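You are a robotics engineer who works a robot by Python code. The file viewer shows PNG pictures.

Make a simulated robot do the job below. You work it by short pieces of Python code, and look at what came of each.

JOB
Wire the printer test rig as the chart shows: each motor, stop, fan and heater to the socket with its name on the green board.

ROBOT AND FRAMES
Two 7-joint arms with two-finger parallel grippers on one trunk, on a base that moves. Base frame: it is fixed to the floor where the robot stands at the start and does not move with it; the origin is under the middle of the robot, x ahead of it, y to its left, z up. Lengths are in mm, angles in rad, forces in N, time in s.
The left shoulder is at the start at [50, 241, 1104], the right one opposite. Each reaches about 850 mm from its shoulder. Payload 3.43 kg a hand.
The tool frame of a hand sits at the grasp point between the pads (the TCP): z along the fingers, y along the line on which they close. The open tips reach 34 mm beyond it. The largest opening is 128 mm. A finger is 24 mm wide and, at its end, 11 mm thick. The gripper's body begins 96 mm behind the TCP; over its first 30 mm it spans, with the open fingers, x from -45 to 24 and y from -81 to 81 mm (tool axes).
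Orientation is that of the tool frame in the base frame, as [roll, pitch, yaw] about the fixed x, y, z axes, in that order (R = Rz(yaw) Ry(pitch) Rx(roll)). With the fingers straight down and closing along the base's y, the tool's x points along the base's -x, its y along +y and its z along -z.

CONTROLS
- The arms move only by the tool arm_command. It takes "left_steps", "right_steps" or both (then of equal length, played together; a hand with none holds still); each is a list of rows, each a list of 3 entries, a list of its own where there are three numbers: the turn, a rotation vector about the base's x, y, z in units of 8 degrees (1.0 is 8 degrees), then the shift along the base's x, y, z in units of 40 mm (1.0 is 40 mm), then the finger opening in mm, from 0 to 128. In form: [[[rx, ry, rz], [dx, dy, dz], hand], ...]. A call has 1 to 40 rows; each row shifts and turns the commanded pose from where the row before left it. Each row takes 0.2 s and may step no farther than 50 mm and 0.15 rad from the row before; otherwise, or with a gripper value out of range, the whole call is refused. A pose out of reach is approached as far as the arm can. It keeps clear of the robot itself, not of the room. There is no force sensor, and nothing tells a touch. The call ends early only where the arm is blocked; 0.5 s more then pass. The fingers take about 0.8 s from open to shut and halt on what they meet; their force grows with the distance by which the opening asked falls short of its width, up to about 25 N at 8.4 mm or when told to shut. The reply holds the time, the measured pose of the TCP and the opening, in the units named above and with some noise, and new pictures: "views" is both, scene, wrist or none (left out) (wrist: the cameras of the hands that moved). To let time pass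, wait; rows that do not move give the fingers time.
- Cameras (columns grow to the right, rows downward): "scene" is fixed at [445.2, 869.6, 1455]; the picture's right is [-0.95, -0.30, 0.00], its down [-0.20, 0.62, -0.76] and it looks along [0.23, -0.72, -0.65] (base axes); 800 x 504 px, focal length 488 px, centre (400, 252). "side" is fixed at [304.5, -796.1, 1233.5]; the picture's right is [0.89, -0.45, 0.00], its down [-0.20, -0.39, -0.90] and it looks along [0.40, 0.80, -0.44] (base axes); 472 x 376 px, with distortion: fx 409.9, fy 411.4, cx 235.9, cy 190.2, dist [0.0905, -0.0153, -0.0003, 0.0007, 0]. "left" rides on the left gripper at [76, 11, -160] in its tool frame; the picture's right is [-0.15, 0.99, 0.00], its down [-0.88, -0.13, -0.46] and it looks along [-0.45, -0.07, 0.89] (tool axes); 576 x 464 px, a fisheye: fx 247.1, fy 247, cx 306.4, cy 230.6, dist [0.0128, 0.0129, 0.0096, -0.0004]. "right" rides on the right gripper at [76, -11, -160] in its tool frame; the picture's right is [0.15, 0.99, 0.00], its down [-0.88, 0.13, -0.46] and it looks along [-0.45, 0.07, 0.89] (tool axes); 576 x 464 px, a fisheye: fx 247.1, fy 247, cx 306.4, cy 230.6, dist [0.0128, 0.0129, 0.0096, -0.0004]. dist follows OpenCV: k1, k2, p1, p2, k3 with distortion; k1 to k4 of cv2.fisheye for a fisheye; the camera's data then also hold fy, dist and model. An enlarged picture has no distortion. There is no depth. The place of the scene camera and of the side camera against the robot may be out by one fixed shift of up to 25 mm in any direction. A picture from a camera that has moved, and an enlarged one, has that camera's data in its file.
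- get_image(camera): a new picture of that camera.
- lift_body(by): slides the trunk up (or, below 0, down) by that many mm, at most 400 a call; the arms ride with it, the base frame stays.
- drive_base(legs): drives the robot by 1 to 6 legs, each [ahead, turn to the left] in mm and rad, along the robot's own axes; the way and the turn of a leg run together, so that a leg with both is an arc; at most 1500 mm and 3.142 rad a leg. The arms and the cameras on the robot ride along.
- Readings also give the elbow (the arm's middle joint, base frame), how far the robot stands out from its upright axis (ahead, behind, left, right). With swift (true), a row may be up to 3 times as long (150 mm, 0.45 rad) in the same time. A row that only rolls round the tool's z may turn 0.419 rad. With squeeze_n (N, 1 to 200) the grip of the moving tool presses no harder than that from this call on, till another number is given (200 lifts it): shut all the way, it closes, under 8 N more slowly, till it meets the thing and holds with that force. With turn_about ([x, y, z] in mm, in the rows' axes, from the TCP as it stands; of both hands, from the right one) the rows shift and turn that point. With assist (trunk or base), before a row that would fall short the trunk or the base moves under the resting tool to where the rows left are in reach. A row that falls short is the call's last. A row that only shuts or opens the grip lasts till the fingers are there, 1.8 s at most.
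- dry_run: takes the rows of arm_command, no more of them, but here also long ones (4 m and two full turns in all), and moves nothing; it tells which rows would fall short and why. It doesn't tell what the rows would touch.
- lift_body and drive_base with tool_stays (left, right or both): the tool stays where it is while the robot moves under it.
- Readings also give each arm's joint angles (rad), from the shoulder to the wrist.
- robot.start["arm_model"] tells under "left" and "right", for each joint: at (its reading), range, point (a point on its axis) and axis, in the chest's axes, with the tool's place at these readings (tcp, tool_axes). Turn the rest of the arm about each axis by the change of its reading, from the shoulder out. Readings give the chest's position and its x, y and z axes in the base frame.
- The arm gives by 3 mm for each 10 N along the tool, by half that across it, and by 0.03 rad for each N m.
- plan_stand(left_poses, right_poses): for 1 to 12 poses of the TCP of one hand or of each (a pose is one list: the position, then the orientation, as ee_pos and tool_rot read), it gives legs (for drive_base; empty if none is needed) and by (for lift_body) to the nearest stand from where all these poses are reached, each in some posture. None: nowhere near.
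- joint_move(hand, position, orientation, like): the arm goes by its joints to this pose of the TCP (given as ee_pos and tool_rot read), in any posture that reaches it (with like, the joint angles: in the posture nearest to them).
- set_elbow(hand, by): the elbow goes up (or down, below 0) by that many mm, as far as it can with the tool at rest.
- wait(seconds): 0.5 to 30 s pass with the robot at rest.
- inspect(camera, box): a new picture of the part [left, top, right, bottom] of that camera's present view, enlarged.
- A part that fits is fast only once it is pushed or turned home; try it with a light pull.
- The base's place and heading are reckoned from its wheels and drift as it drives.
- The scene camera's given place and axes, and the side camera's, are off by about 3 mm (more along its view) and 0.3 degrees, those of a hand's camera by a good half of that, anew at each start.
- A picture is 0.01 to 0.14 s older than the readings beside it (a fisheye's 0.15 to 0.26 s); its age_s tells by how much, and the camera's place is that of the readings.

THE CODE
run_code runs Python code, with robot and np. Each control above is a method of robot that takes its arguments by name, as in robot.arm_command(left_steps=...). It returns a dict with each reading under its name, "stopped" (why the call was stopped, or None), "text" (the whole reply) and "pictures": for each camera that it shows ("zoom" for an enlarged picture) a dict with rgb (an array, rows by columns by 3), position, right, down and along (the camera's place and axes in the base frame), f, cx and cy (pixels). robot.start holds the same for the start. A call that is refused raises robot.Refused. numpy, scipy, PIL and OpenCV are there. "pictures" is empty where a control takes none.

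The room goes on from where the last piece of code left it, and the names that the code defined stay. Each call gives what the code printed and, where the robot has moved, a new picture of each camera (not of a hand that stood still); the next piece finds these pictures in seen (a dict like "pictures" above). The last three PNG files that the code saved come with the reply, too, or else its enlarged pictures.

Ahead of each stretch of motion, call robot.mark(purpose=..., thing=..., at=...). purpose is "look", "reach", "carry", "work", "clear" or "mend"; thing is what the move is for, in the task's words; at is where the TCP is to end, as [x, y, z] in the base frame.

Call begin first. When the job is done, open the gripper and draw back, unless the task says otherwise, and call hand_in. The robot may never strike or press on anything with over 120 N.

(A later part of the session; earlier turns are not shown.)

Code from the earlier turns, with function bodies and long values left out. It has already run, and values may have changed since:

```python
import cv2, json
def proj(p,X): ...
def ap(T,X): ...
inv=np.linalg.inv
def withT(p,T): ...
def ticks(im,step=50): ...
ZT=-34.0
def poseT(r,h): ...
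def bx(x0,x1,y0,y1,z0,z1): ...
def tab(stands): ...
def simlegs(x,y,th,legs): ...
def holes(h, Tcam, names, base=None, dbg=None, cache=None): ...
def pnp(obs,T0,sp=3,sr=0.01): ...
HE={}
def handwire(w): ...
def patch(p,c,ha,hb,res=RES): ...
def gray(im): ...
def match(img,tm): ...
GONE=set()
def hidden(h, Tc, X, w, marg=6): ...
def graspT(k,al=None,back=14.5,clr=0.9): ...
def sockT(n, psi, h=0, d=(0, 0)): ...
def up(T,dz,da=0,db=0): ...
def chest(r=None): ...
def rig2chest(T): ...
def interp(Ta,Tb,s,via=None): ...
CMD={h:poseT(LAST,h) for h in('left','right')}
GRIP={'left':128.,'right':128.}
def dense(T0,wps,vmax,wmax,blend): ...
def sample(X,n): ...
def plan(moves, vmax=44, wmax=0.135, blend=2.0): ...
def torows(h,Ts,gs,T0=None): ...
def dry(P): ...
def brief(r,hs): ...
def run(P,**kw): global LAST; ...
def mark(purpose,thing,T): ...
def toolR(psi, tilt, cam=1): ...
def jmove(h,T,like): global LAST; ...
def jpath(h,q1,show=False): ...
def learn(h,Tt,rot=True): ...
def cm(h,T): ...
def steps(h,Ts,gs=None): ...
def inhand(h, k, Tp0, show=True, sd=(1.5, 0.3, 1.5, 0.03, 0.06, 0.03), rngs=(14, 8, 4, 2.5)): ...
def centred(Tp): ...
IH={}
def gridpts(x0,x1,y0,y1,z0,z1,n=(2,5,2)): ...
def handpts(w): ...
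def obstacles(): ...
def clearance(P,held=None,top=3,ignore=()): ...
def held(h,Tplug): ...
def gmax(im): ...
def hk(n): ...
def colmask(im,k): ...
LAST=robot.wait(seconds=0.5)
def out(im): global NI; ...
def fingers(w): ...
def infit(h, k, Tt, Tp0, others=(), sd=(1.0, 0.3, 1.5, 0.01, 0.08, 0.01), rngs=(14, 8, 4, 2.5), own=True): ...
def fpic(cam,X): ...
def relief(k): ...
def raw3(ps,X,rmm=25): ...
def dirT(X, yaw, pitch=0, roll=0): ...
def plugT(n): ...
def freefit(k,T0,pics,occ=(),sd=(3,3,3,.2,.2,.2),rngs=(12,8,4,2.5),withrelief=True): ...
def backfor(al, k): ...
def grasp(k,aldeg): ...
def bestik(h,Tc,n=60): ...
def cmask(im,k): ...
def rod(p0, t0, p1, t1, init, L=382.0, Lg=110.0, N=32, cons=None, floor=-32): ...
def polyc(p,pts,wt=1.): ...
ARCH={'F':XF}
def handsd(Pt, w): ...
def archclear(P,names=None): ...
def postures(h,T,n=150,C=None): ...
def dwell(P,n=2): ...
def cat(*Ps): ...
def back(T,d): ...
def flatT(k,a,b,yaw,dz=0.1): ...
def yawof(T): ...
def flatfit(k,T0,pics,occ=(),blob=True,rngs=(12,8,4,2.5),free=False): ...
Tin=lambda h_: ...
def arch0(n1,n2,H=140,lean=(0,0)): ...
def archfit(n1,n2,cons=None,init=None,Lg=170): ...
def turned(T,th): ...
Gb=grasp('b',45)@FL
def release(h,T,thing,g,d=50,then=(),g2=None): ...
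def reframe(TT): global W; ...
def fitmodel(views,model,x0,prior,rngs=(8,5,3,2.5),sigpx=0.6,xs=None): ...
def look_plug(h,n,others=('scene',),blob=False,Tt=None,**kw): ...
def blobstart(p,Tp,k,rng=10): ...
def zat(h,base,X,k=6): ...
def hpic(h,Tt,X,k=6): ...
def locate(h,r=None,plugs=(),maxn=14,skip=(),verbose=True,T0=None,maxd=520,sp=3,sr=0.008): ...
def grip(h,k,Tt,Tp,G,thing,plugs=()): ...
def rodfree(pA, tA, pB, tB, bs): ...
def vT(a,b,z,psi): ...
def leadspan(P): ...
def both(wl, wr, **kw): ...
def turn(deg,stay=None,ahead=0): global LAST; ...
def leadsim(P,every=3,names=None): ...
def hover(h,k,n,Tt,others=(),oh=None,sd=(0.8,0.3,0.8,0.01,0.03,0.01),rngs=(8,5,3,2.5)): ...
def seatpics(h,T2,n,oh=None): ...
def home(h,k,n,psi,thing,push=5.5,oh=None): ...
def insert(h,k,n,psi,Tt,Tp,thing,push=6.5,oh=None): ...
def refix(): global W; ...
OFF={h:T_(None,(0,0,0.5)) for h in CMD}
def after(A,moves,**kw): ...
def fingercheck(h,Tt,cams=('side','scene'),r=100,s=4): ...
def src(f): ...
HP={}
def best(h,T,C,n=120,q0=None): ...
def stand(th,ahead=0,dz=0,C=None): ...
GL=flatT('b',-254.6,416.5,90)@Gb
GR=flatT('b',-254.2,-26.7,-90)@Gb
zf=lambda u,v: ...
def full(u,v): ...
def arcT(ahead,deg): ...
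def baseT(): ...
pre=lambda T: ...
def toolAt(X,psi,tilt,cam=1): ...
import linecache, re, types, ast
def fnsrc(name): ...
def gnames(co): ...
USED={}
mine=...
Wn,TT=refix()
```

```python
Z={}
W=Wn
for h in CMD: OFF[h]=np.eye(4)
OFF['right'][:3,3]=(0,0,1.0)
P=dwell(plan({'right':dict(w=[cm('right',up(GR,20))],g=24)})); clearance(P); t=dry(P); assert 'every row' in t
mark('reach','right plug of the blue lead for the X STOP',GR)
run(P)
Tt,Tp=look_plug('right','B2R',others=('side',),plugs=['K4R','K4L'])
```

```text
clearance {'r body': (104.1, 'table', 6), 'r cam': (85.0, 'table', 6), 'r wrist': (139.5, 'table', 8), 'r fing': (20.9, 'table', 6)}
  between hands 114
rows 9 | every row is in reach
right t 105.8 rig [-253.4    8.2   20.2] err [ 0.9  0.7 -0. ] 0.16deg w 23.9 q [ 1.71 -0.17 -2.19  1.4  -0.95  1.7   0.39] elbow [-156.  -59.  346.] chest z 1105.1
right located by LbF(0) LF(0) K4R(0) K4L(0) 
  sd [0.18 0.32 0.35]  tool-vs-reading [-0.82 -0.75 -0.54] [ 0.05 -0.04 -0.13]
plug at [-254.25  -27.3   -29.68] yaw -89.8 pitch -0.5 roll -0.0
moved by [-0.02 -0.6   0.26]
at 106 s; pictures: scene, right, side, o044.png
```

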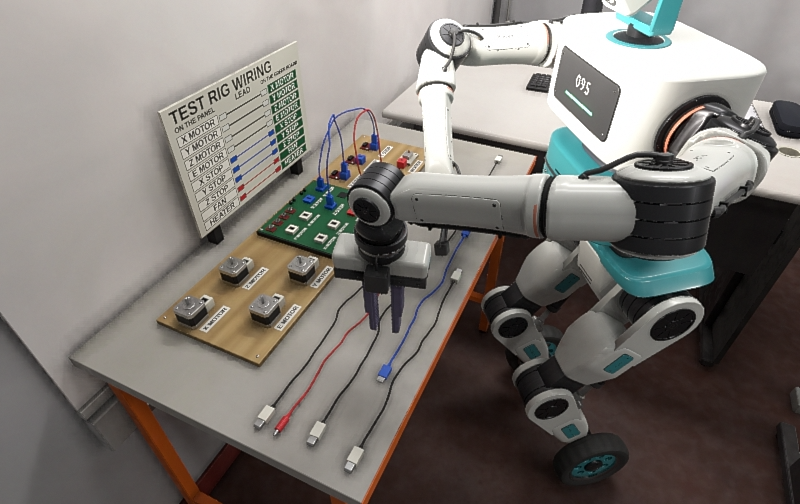

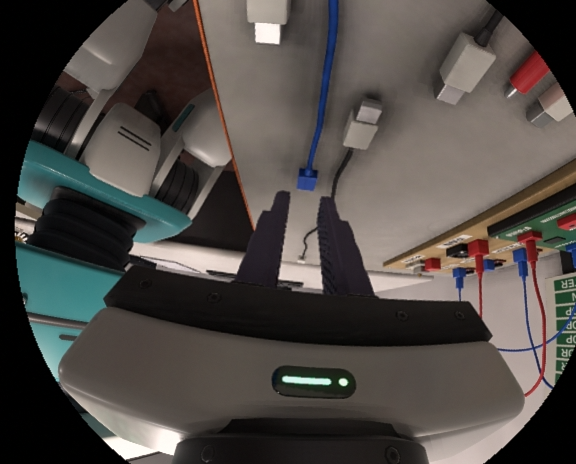

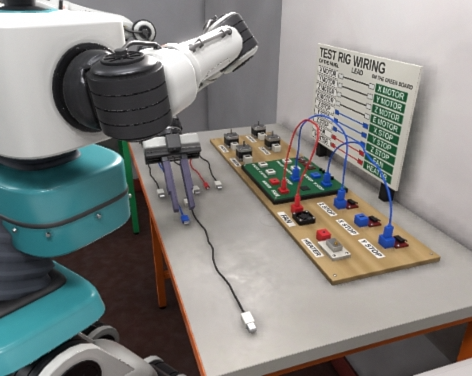

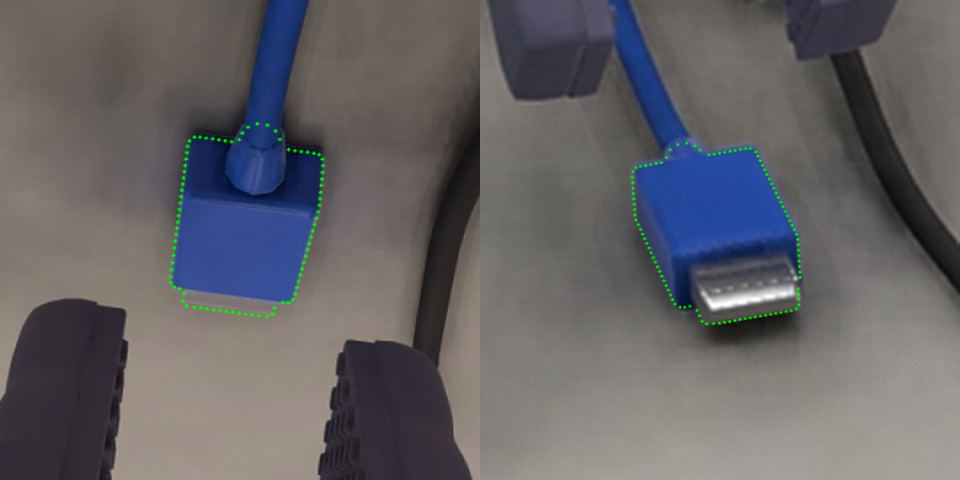

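```python
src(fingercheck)
p=hpic('right',Tt,ap(Tp,(0,0,-10)))
im,ok=patch(p,np.array([-254.25,-12,ZT+1.7]),36,36); print(im.shape)
g=gray(im); n=im.shape[0]
out(im)
```

```text
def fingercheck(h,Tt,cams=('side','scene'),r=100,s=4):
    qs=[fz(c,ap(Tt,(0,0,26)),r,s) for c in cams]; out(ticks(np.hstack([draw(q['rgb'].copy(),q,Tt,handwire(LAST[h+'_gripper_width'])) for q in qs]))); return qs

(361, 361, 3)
at 106 s; pictures: o045.png
```

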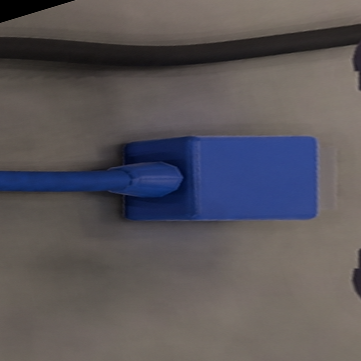

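```python
def grip(h,k,Tt,Tp,G,thing,plugs=(),w=None):
    learn(h,Tt); Tg=Tp@G; w=GRIP[h] if w is None else w; d=Tt[2,3]-Tg[2,3]; mark('reach',thing,Tg)
    run(steps(h,[up(Tg,d*.6),up(Tg,d*.3),up(Tg,d*.08),Tg,Tg,Tg],[w,w,w,w,w,0]) if w!=GRIP[h] else steps(h,[up(Tg,d*.45),up(Tg,d*.12),Tg,Tg,Tg],[w,w,w,w,0]))
    Tt=locate(h,plugs=plugs,T0=Tg,sp=1.5,sr=0.004); print('tool - wanted',Tt[:3,3]-Tg[:3,3])
    IH[h]=infit(h,k,Tt,centred(inv(Tt)@Tp),sd=(0.4,0.5,0.6,0.01,0.015,0.01),rngs=(8,5,3,2.5)); print('vs nominal',(G@IH[h])[:3,3]); out(infit.ims[0]); return Tt
Tp=flatT('b',Tp[0,3],Tp[1,3],yawof(Tp),0.25)
TT['right']=grip('right','b',Tt,Tp,Gb,'right plug of the blue lead for the X STOP',plugs=['K4R','K4L'],w=20.8); GONE.add('B2R')
```

```text
right offset [ 0.03 -0.07  0.57] [0.04 0.02 0.  ]
right t 107.6 rig [-254.4    7.1   -1. ] err [ 0.   0.4 -0.9] 0.16deg w 15.0 q [ 1.66 -0.18 -2.22  1.36 -0.98  1.67  0.38] elbow [-160.  -52.  337.] chest z 1105.1
right located by LbF(0) LF(0) K4R(1) K4L(0) 
  sd [0.17 0.31 0.29]  tool-vs-reading [ 0.54 -0.14  0.53] [ 0.27  0.18 -0.13]
tool - wanted [0.52 0.24 0.15]
in hand: change [ 0.42 -0.18  0.42] [ 0.03 -0.02 -0.07] sd [0.27 0.18 0.49 0.47 0.81 0.55]
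vs nominal [ 0.36 -0.19  0.75]
at 108 s; pictures: scene, right, side, o046.png
```

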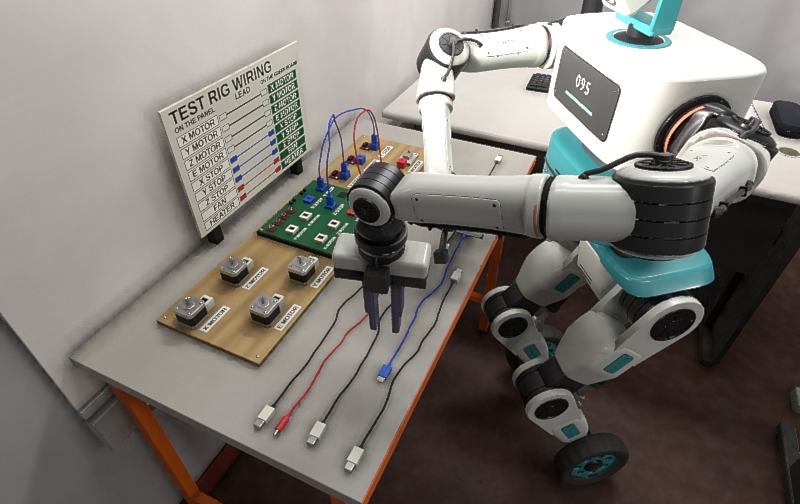

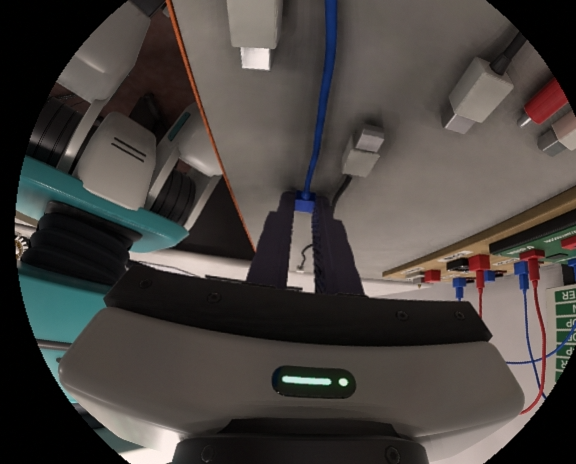

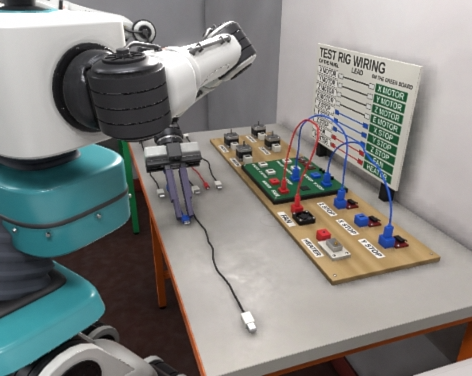

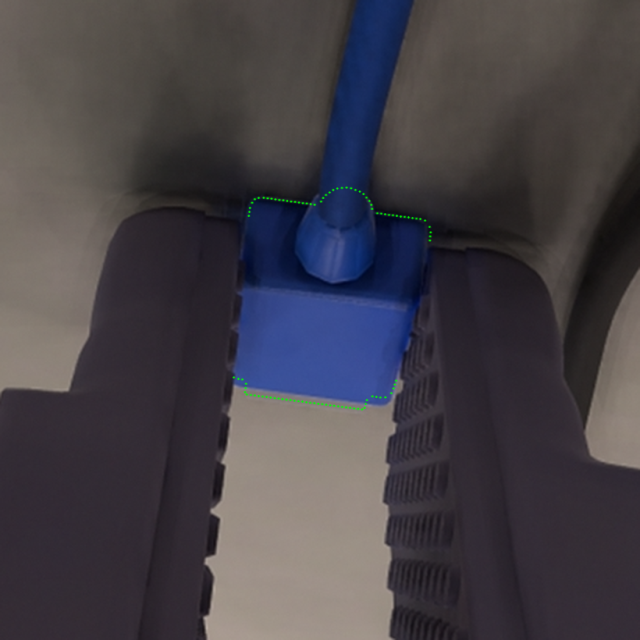

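```python
RH=held('right',dirT((-254.3,-1,-17),-90,52)); Rm_=held('right',dirT((-254.3,-18,-21),-90,22))
P=dwell(plan({'right':dict(w=[cm('right',Rm_),cm('right',RH)]),'left':dict(w=[up(GL,20)],g=24,delay=2)})); clearance(P,{'right':'b'}); t=dry(P); assert 'every row' in t
mark('reach','left plug of the blue lead for the X STOP',GL)
run(P)
Tt,Tp=look_plug('left','B2L',others=('scene',),plugs=['K1L','R1L','K2L','K3L'])
```

```text
clearance {'r body': (88.5, 'table', 0), 'r cam': (72.2, 'table', 0), 'r wrist': (126.0, 'table', 0), 'r fing': (2.1, 'table', 0), 'r plug': (1.1, 'table', 0), 'l body': (104.1, 'table', 10), 'l cam': (85.0, 'table', 10), 'l wrist': (139.5, 'table', 12), 'l fing': (20.9, 'table', 10)}
  between hands 93
rows 13 | every row is in reach
right t 110.3 rig [-254.6   -1.6   29. ] err [-0.1  0.9  0.3] 0.19deg w 15.0 q [ 2.02  0.37 -2.22  2.3  -1.66  0.87  0.9 ] elbow [ -85. -210.  437.] chest z 1103.3
left t 110.3 rig [-255.2  381.7   19.4] err [-0.7 -0.6  0.2] 0.34deg w 24.0 q [ 1.75  0.35 -2.24  1.73 -2.07  1.51 -0.69] elbow [-457.  349.  363.] chest z 1103.3
left located by pEm(0) Lm380(0) K1L(1) R1L(0) 
  sd [0.51 0.56 1.2 ]  tool-vs-reading [0.85 1.45 0.27] [-0.25 -0.12 -0.33]
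plug at [-254.8   418.31  -29.51] yaw 89.6 pitch -0.2 roll 0.1
moved by [-0.23  1.81  0.25]
at 110 s; pictures: scene, right, left, side, o047.png
```

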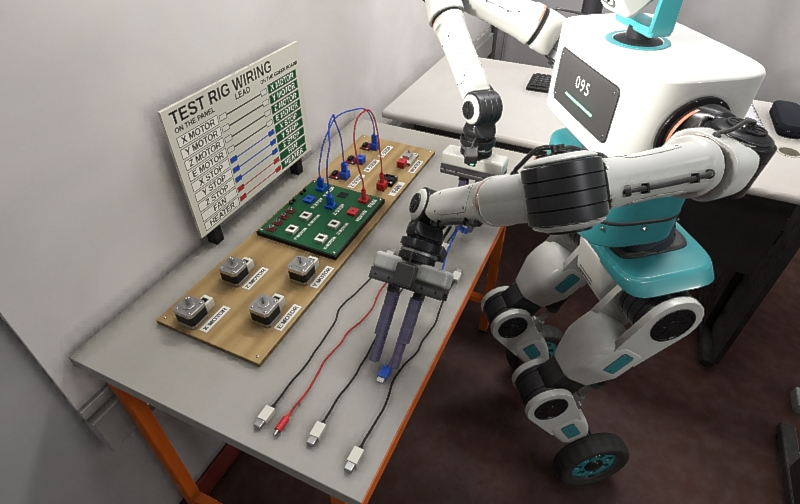

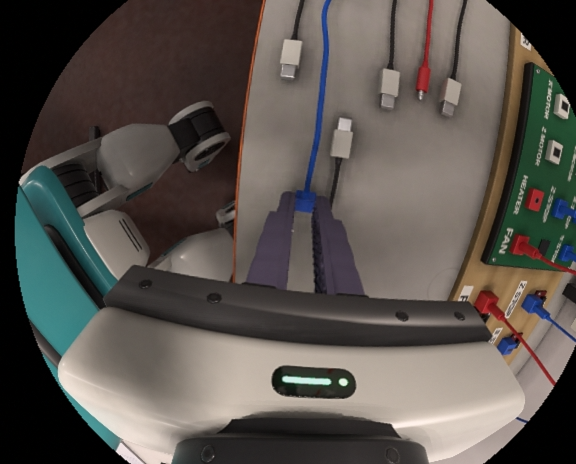

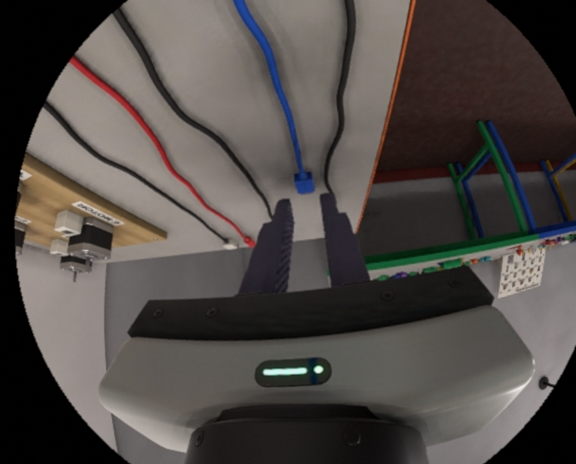

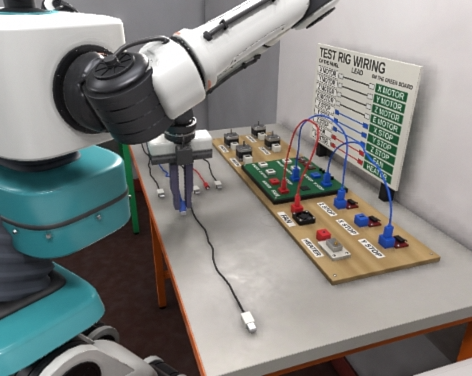

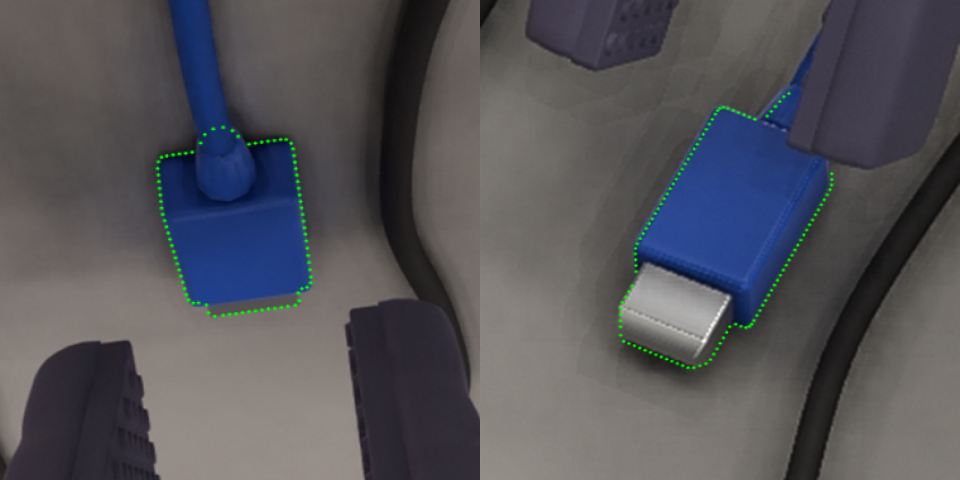

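```python
p=hpic('left',Tt,ap(Tp,(0,0,-10)))
im,ok=patch(p,np.array([Tp[0,3],Tp[1,3]-15,ZT+1.7]),36,36)
im=cv2.resize(im,None,fx=2,fy=2,interpolation=cv2.INTER_CUBIC); out(ticks(im))
for k_,s_ in fnsrc('fingers')[-1:]+fnsrc('handwire')[-1:]: print(s_)
```

```text
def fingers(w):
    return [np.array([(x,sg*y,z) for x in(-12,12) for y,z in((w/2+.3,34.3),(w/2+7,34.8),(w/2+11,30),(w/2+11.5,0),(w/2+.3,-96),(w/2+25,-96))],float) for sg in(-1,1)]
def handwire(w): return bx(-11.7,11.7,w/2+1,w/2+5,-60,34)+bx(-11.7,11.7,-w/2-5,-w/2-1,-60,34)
at 110 s; pictures: o048.png
```

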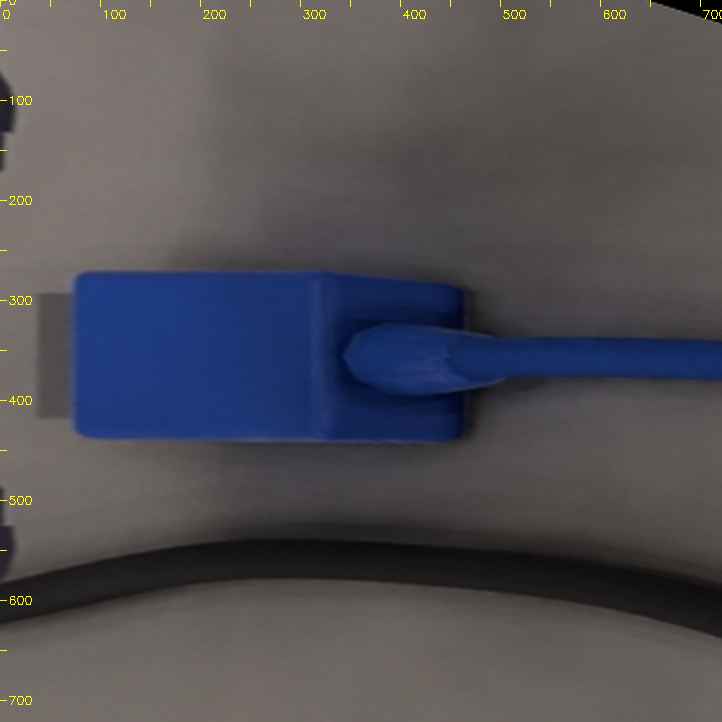

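```python
Tp=flatT('b',Tp[0,3]+0.4,Tp[1,3],yawof(Tp),0.45)
TT['left']=grip('left','b',Tt,Tp,Gb,'left plug of the blue lead for the X STOP',plugs=['K1L','R1L','K2L','K3L'],w=20); GONE.add('B2L')
```

```text
left offset [-0.22 -0.75 -0.45] [-0.02  0.22  0.14]
left t 112.1 rig [-255.3  384.7    0.5] err [-0.3  1.2  1.4] 0.45deg w 14.8 q [ 1.67  0.36 -2.21  1.69 -2.14  1.53 -0.71] elbow [-460.  352.  337.] chest z 1105.2
left located by Lm380(0) K1L(0) R1L(1) 
  sd [0.73 0.42 0.68]  tool-vs-reading [ 0.94  1.03 -0.68] [-0.09 -0.45 -0.29]
tool - wanted [0.27 1.43 0.24]
in hand: change [-0.43 -0.2  -0.43] [ 0.64  0.17 -0.1 ] sd [0.23 0.07 0.47 0.3  0.45 0.46]
vs nominal [-0.73 -0.36 -1.95]
at 112 s; pictures: scene, left, side, o049.png
```

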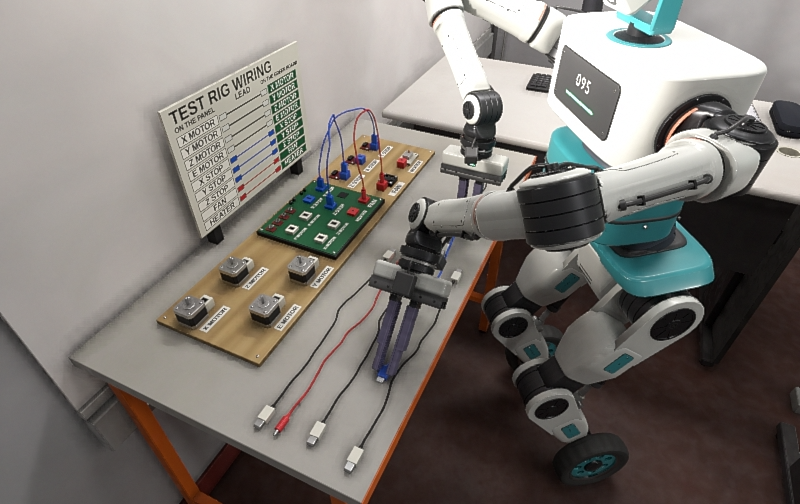

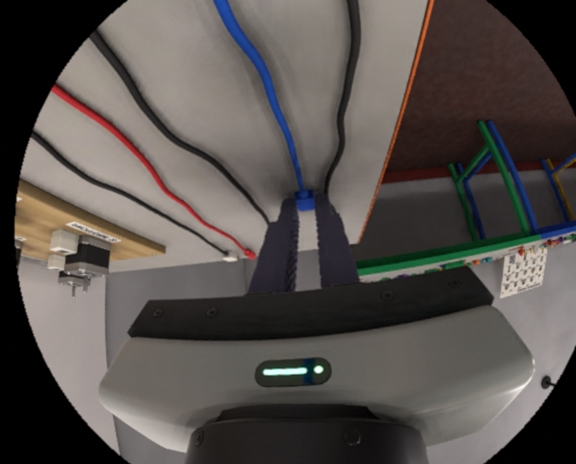

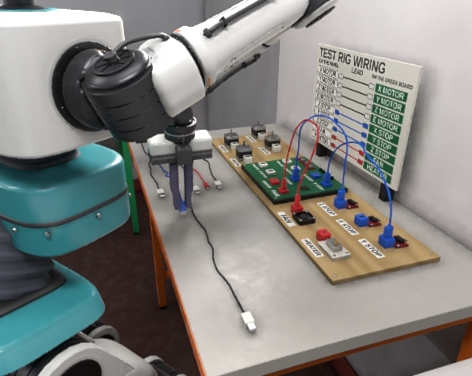

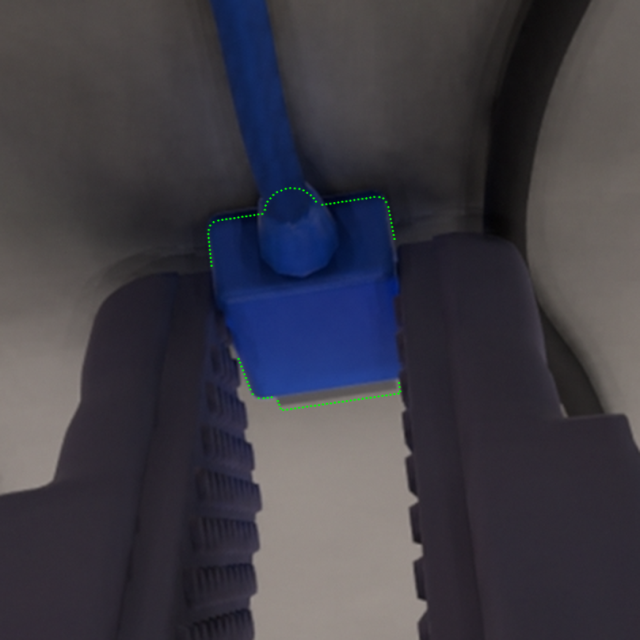

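```python
Bn=baseT(); Bo=Bn@arcT(60,-32); prt=lambda T:Bn@inv(Bo)@T
eL,eR=vT(-85,85,105,90),vT(-85,-210,105,-90)
print(np.round(prt(eL),2)); print(np.round(prt(eR),2))
pl=[dirT((-256,405,-8),90,40),vT(-268,330,50,105),prt(eL)]
pr=[dirT((-248,12,3),-90,62),dirT((-195,20,52),-75,80),prt(eR)]
P=both([held('left',T) for T in pl],[held('right',T) for T in pr])
leadspan(P); leadsim(P,3); archclear(P); clearance(P,{'left':'b','right':'b'}); t=dry(P)
```

```text
[[  -0.53    0.85    0.   -302.42]
 [   0.85    0.53    0.    251.46]
 [   0.      0.     -1.    105.  ]
 [   0.      0.      0.      1.  ]]
[[   0.53   -0.85    0.   -146.1 ]
 [  -0.85   -0.53    0.      1.29]
 [   0.      0.     -1.    105.  ]
 [   0.      0.      0.      1.  ]]
span [369. 367. 364. 361. 359. 357. 352. 345. 338. 331. 326. 321. 316. 311. 303. 296. 295. 295.]
[(0, 36, {'F': 256, 'Zs': 314, 'Ys': 375}), (3, 60, {'F': 252, 'Zs': 311, 'Ys': 372}), (6, 85, {'F': 247, 'Zs': 306, 'Ys': 366}), (9, 124, {'F': 228, 'Zs': 286, 'Ys': 346}), (12, 156, {'F': 209, 'Zs': 266, 'Ys': 326}), (15, 213, {'F': 172, 'Zs': 228, 'Ys': 284}), (17, 232, {'F': 158, 'Zs': 214, 'Ys': 268})]
near arches {}
clearance {'l body': (88.0, 'table', 0), 'l cam': (71.5, 'table', 0), 'l wrist': (125.6, 'table', 0), 'l fing': (2.2, 'table', 0), 'l plug': (0.3, 'table', 0), 'r body': (150.9, 'plug pF', 14), 'r cam': (213.9, 'table', 0), 'r wrist': (205.2, 'plug pF', 15), 'r fing': (27.6, 'table', 0), 'r plug': (9.6, 'table', 0)}
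  between hands 108
rows 18 | every row is in reach
at 112 s; pictures: scene, side
```

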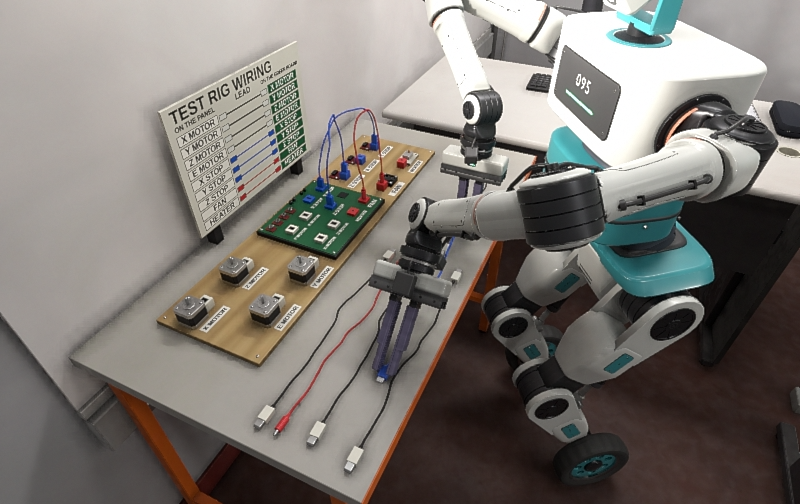

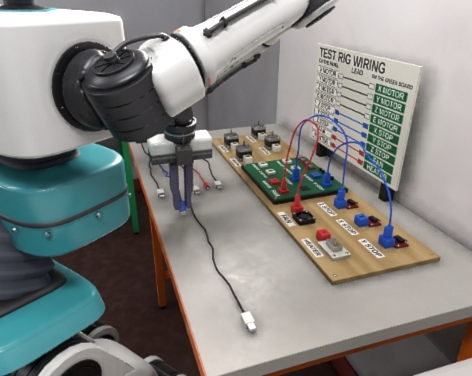

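```python
mark('carry','blue lead to the X STOP sockets',held('left',sockT('bXs',90,15)))
run(P)
r=turn(-32,ahead=60); print(r['stopped'],np.round(baseT()[:3,3]))
Wn,TT=refix()
for h in CMD: print(h,(inv(Wn)@poseT(LAST,h))[:3,3]-TT[h][:3,3])
out(np.zeros((8,8,3),np.uint8))
```

```text
left t 116.2 rig [-319.1  275.9  135.6] err [-0.7 -0.1 -1.1] 0.26deg w 14.8 q [ 1.58  1.22 -1.63  1.88 -0.89  1.12 -1.16] elbow [-708.  410.  321.] chest z 1104.4
right t 116.2 rig [-130.9  -22.1  142.2] err [0.2 1.3 1.9] 0.30deg w 15.0 q [ 1.88  1.25 -1.97  2.08 -0.91  0.88 -0.97] elbow [-103. -462.  348.] chest z 1104.4
left t 118.4 rig [-85.8 115.2 136.9] err [0. 0. 0.] 0.00deg w 14.8 q [ 1.58  1.22 -1.63  1.88 -0.89  1.12 -1.16] elbow [-344.  431.  319.] chest z 1102.9
right t 118.4 rig [ -84.6 -238.7  141.5] err [0. 0. 0.] 0.00deg w 15.0 q [ 1.87  1.24 -1.97  2.07 -0.9   0.88 -0.98] elbow [-291. -618.  348.] chest z 1102.9
heading in rig 3.2 [-488.46 -100.84  318.9 ]
None [-486. -100.    0.]
frame change [ 0.19 -3.77] -0.14050427696794998
left [-0.75  0.2   1.34]
right [ 0.75 -0.2   0.72]
at 118 s; pictures: scene, right, left, side, o050.png
```

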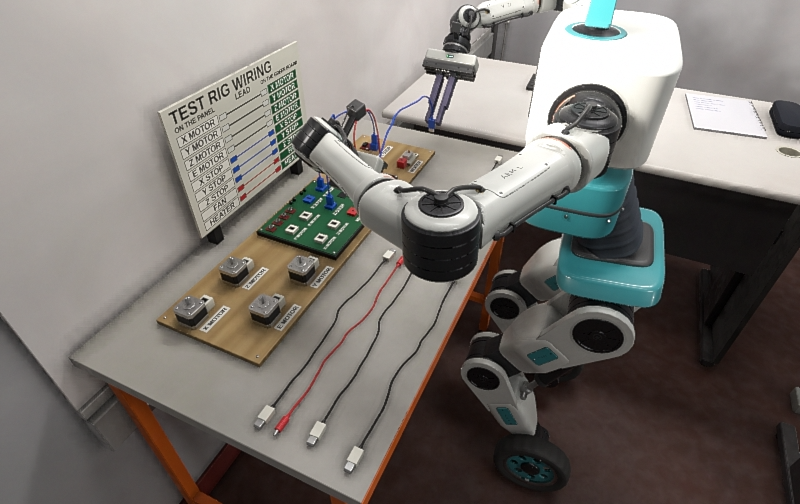

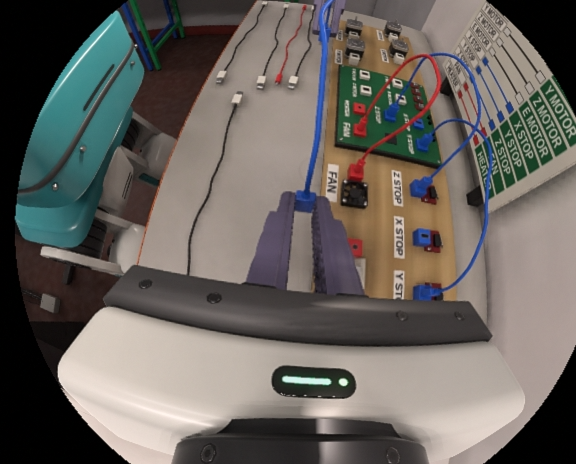

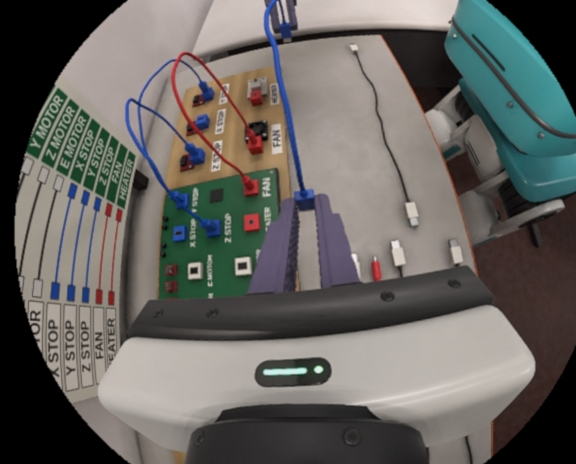

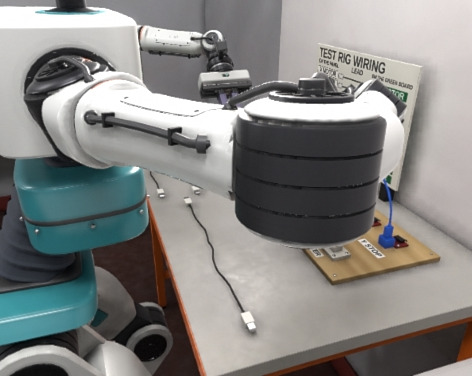

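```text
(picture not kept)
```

```python
W=Wn
for h in CMD: OFF[h]=np.eye(4); OFF[h][2,3]=0.8
def handview(h,Tt=None,s=2):
    Tt=inv(W)@poseT(LAST,h) if Tt is None else Tt
    p=robot.get_image(camera=h)['pictures'][h]; return withT(p,Tt@HE[h])
def overlay(p,curves,s=2):
    im=cv2.resize(p['rgb'],None,fx=s,fy=s,interpolation=cv2.INTER_CUBIC).copy()
    for X in curves:
        for u,v in proj(p,X): cv2.circle(im,(int((u+.5)*s),int((v+.5)*s)),2,(0,255,0),-1)
    return im
ims=[overlay(handview(h,TT[h]),ARCH.values(),1.7) for h in CMD]; out(np.hstack(ims))
pl=[vT(45,112,122,90),vT(130,98,112,90),vT(135,60,62,90),vT(124,55,24,90),sockT('bXs',90,15)]
pr=[vT(40,-182,122,-90),vT(72,-176,104,-90),vT(76,-175,54,-90),vT(102,-175,20,-90),sockT('pXs',-90,15)]
P=dwell(both([held('left',T) for T in pl],[held('right',T) for T in pr]))
leadspan(P); leadsim(P,2); archclear(P); clearance(P,{'left':'b','right':'b'}); t=dry(P)
```

```text
span [295. 295. 295. 294. 290. 284. 273. 255. 238. 232. 230. 230. 230.]
[(0, 233, {'F': 114, 'Zs': 146, 'Ys': 186}), (2, 241, {'F': 68, 'Zs': 96, 'Ys': 128}), (4, 249, {'F': 60, 'Zs': 65, 'Ys': 68}), (6, 239, {'F': 73, 'Zs': 60, 'Ys': 40}), (8, 199, {'F': 77, 'Zs': 31, 'Ys': 19}), (10, 173, {'F': 86, 'Zs': 20, 'Ys': 5}), (12, 173, {'F': 86, 'Zs': 20, 'Ys': 5}), (12, 173, {'F': 86, 'Zs': 20, 'Ys': 5})]
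near arches {('r', 'Ys', 'fing'): (-3, 8)}
clearance {'l body': (17.9, 'chart', 7), 'l cam': (59.0, 'chart', 7), 'l wrist': (45.6, 'chart', 7), 'l fing': (14.9, 'bXs', 12), 'l plug': (5.5, 'bXs', 10), 'r body': (45.2, 'chart', 10), 'r cam': (85.2, 'chart', 12), 'r wrist': (95.3, 'chart', 10), 'r fing': (17.5, 'pXs', 12), 'r plug': (5.5, 'pXs', 10)}
  between hands 225
rows 13 | every row is in reach
at 118 s; pictures: scene, side, o051.png
```

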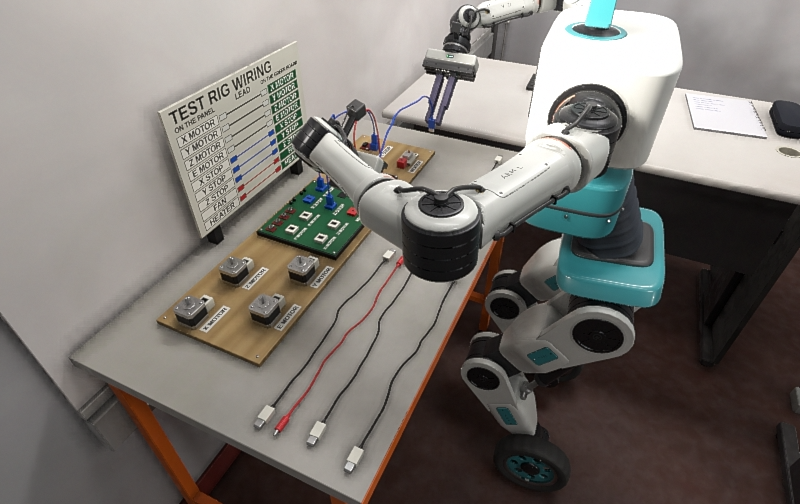

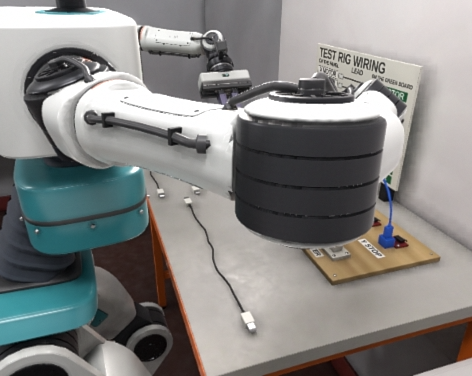

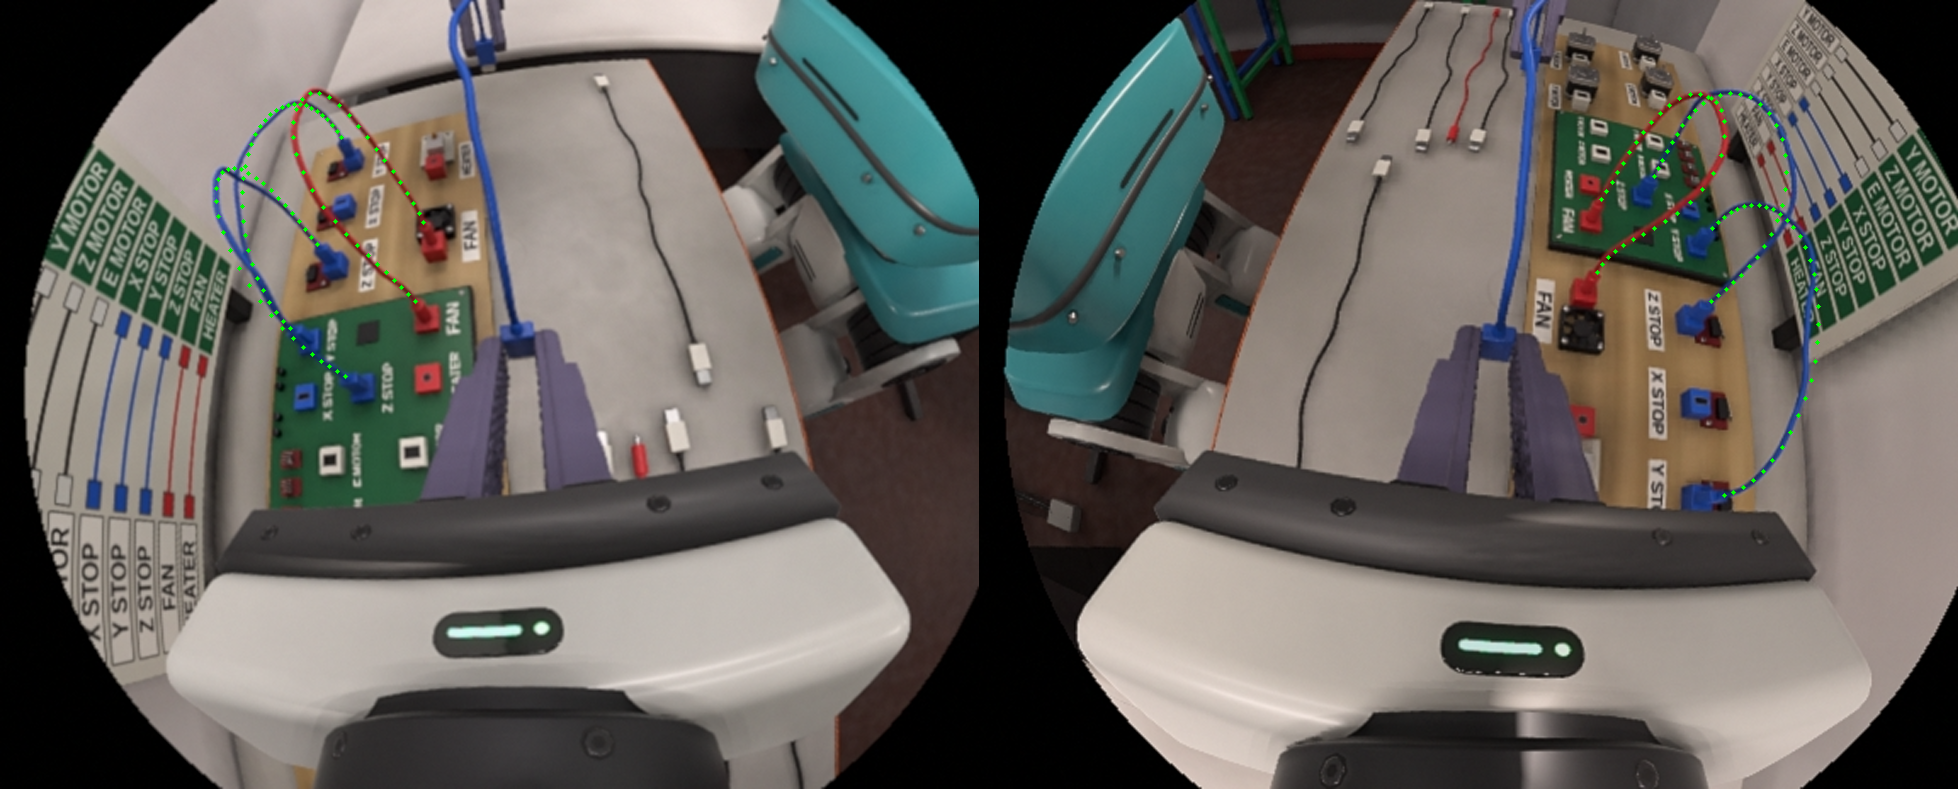

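```python
pl=[vT(45,112,120,90),vT(128,98,110,90),vT(130,58,50,90)]
pr=[vT(40,-182,120,-90),vT(70,-176,102,-90),vT(74,-175,42,-90)]
P1=both([held('left',T) for T in pl],[held('right',T) for T in pr])
P2={**steps('left',[held('left',vT(a,55,z,90)) for a,z in((128,36),(125,26),(122,19),(120,15))]),**steps('right',[held('right',vT(a,-175,z,-90)) for a,z in((81,28),(91,20),(100,15),(105,13))])}
P=dwell(cat(P1,P2))
archclear(P); clearance(P,{'left':'b','right':'b'}); t=dry(P); assert 'every row' in t
mark('carry','blue lead to the X STOP sockets',held('left',sockT('bXs',90,15)))
run(P)
TT={h:locate(h) for h in CMD}
HP['left']=hover('left','b','bXs',TT['left'],others=('scene',),oh=('right',TT['right']))
HP['right']=hover('right','b','pXs',TT['right'],others=('side',),oh=('left',TT['left']))
```

```text
near arches {('r', 'Ys', 'fing'): (-6, 10)}
clearance {'l body': (20.4, 'chart', 8), 'l cam': (61.4, 'chart', 8), 'l wrist': (48.1, 'chart', 8), 'l fing': (14.9, 'bXs', 14), 'l plug': (5.5, 'bXs', 12), 'r body': (45.2, 'chart', 12), 'r cam': (85.2, 'chart', 14), 'r wrist': (95.3, 'chart', 12), 'r fing': (17.5, 'pXs', 14), 'r plug': (5.5, 'pXs', 12)}
  between hands 224
rows 15 | every row is in reach
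left t 121.5 rig [119.7  85.   48.2] err [-0.4  0.1  0.3] 0.23deg w 14.8 q [ 1.38  0.44 -1.55  0.65 -0.82  1.33 -1.59] elbow [-178.  279.  268.] chest z 1105.3
right t 121.5 rig [ 104.4 -201.9   48.1] err [-0.1  1.9 -0.4] 0.28deg w 15.0 q [ 1.49  0.66 -1.8   1.11 -0.69  1.01 -1.41] elbow [-157. -496.  296.] chest z 1105.3
left located by bZm(0) bH(1) LbZs(0) LbYs(0) LbH(1) LbF(1) Ls-90(1) pH(1) LF(0) Ls-175(0) LH(1) Ls-260(0) 
  sd [0.13 0.06 0.24]  tool-vs-reading [ 1.36 -0.83 -0.49] [-0.14  0.11  0.17]
right located by pH(1) LH(1) Ls-90(1) bH(1) LF(1) LbYs(1) bEm(0) bZm(0) LbF(1) bYm(0) LbXs(0) LbZs(1) 
  sd [0.14 0.07 0.27]  tool-vs-reading [-0.5  -1.46 -1.38] [ 0.01  0.12 -0.02]
in hand: change [-0.73  0.09  0.64] [-0.02  2.75  0.02] sd [0.14 0.06 0.29 0.29 0.31 0.42]
nose - socket [ 1.26 -0.41  5.59] axis [-0.03  2.57] psi 90.4
in hand: change [ 0.35  0.09 -0.07] [0.13 2.49 0.25] sd [0.07 0.07 0.12 0.27 0.36 0.42]
nose - socket [-0.98 -0.74  4.73] axis [ 0.01 -2.2 ] psi -90.3
at 121 s; pictures: scene, right, left, side, o052.png, o053.png
```

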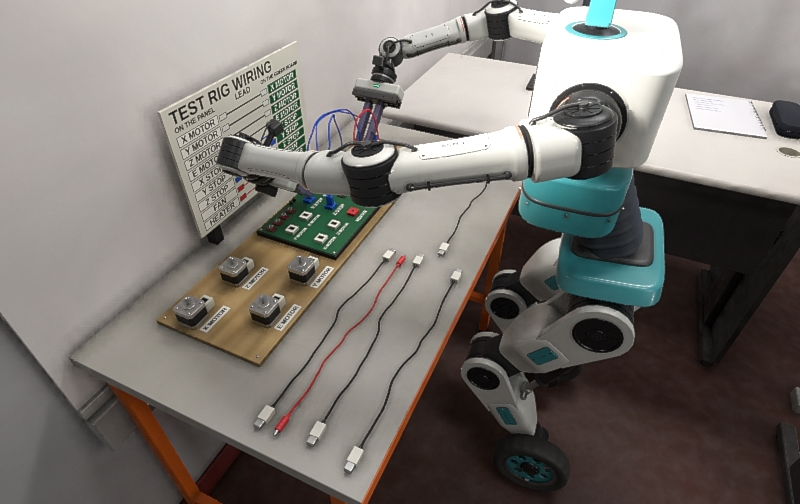

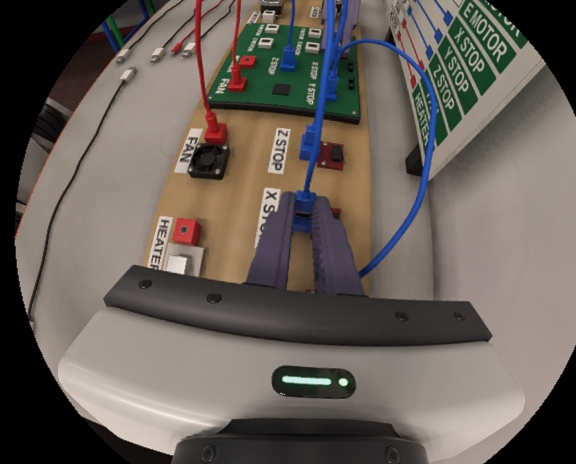

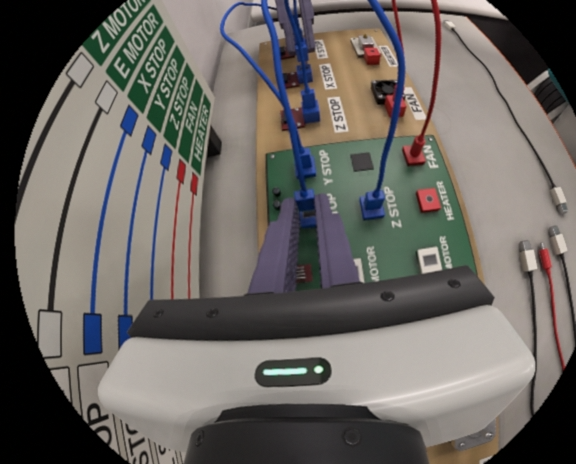

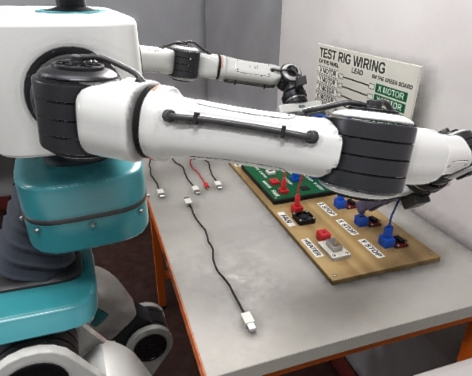

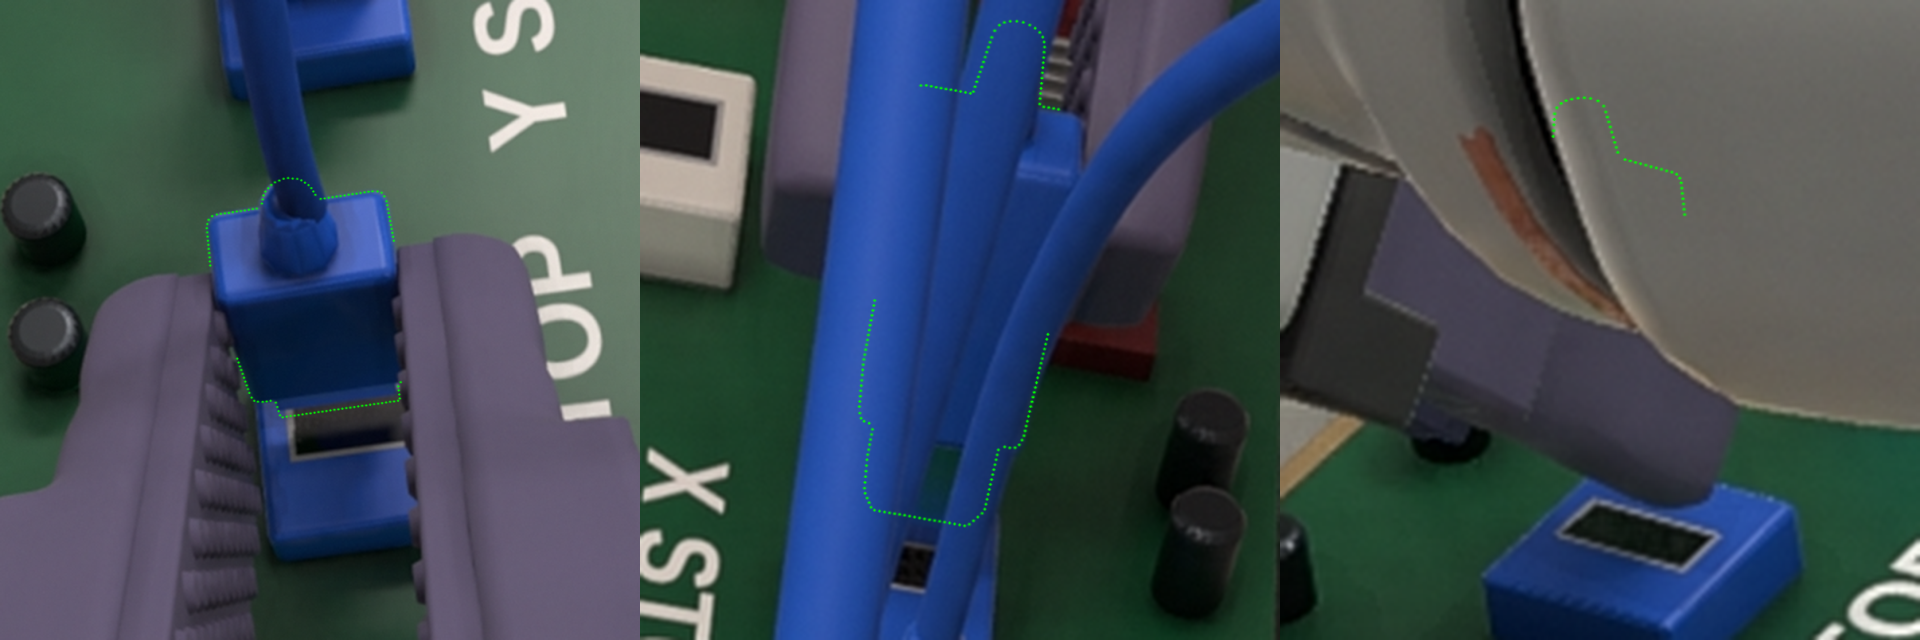

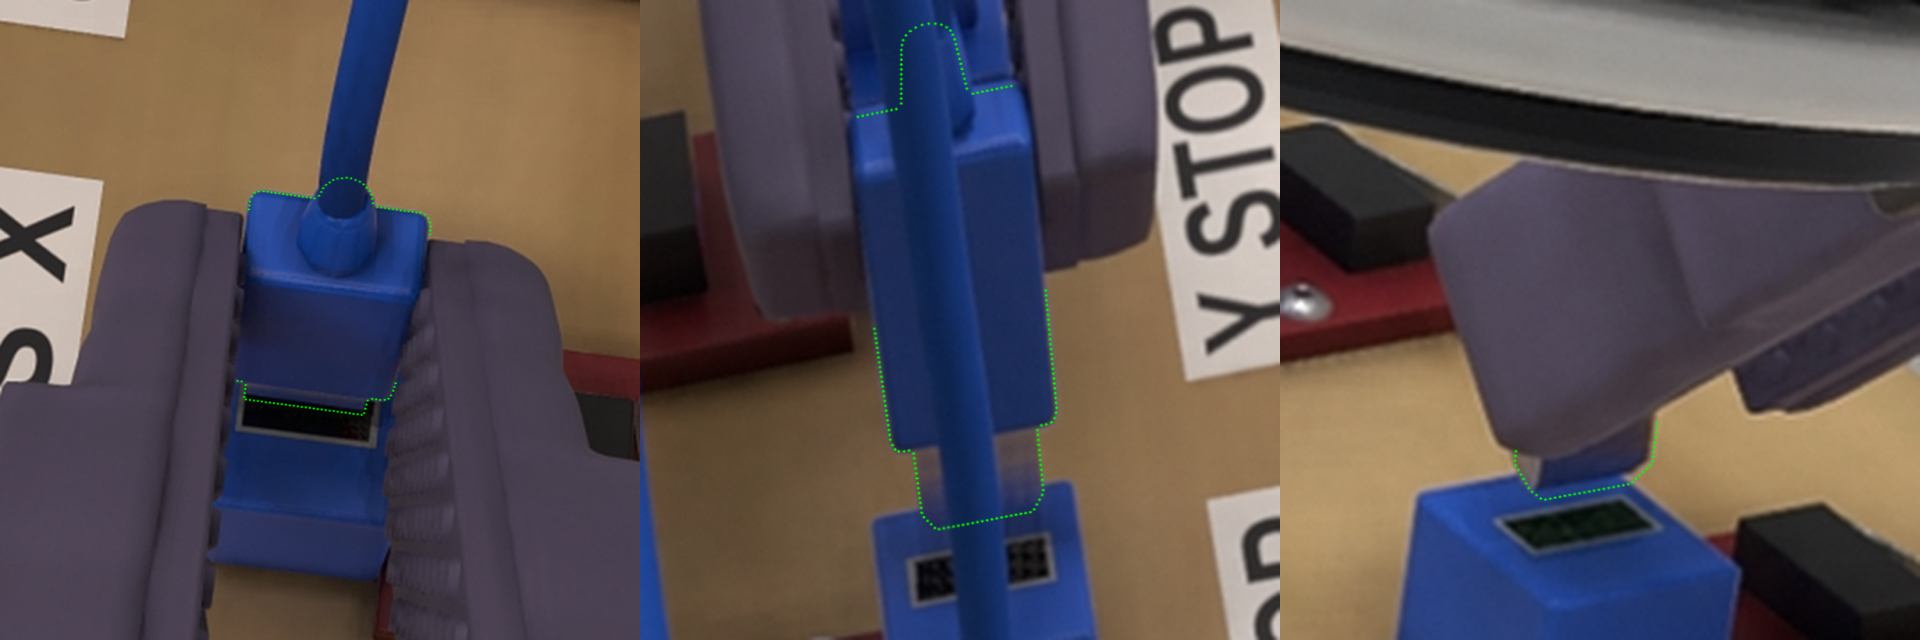

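```python
ok=insert('left','b','bXs',90,TT['left'],HP['left'],'blue plug in the X STOP socket on the board',oh='right'); print(ok)
```

```text
left offset [-0.99  0.73  0.2 ] [ 0.18 -0.03 -0.38]
left t 122.9 rig [119.9  89.   37.8] err [1.1 1.8 2.8] 0.30deg w 14.7 q [ 1.35  0.41 -1.53  0.55 -0.79  1.37 -1.68] elbow [-177.  269.  256.] chest z 1105.3
left located by bZm(0) bH(2) LbZs(0) LbZm(0) LbYs(0) LbH(1) LbF(1) Ls-90(0) pH(1) LF(1) Ls-175(0) 
  sd [0.13 0.06 0.23]  tool-vs-reading [ 0.16 -2.22 -0.88] [-0.02  0.07  0.07]
half in: plug - seat [-0.04  0.36  5.7 ] nose in by 3.8
left t 124.0 rig [120.8  89.5  30.7] err [2.1 2.4 5.7] 0.59deg w 14.7 q [ 1.33  0.4  -1.52  0.53 -0.79  1.37 -1.7 ] elbow [-173.  263.  253.] chest z 1104.3
left t 124.9 rig [121.1  89.1  31.2] err [ 2.3  1.9 -1.8] 0.27deg w 14.7 q [ 1.34  0.4  -1.53  0.55 -0.8   1.37 -1.68] elbow [-176.  263.  252.] chest z 1105.9
left located by bZm(0) bH(2) LbZs(0) LbZm(0) LbYs(0) LbH(1) LbF(1) Ls-90(0) pH(0) LF(0) Ls-175(0) LH(0) 
  sd [0.12 0.06 0.21]  tool-vs-reading [-0.99 -2.61  0.2 ] [-0.13  0.04  0.19]
under pull: plug - seat [-0.05  0.23 -0.02]
True
at 125 s; pictures: scene, left, side, o054.png
```

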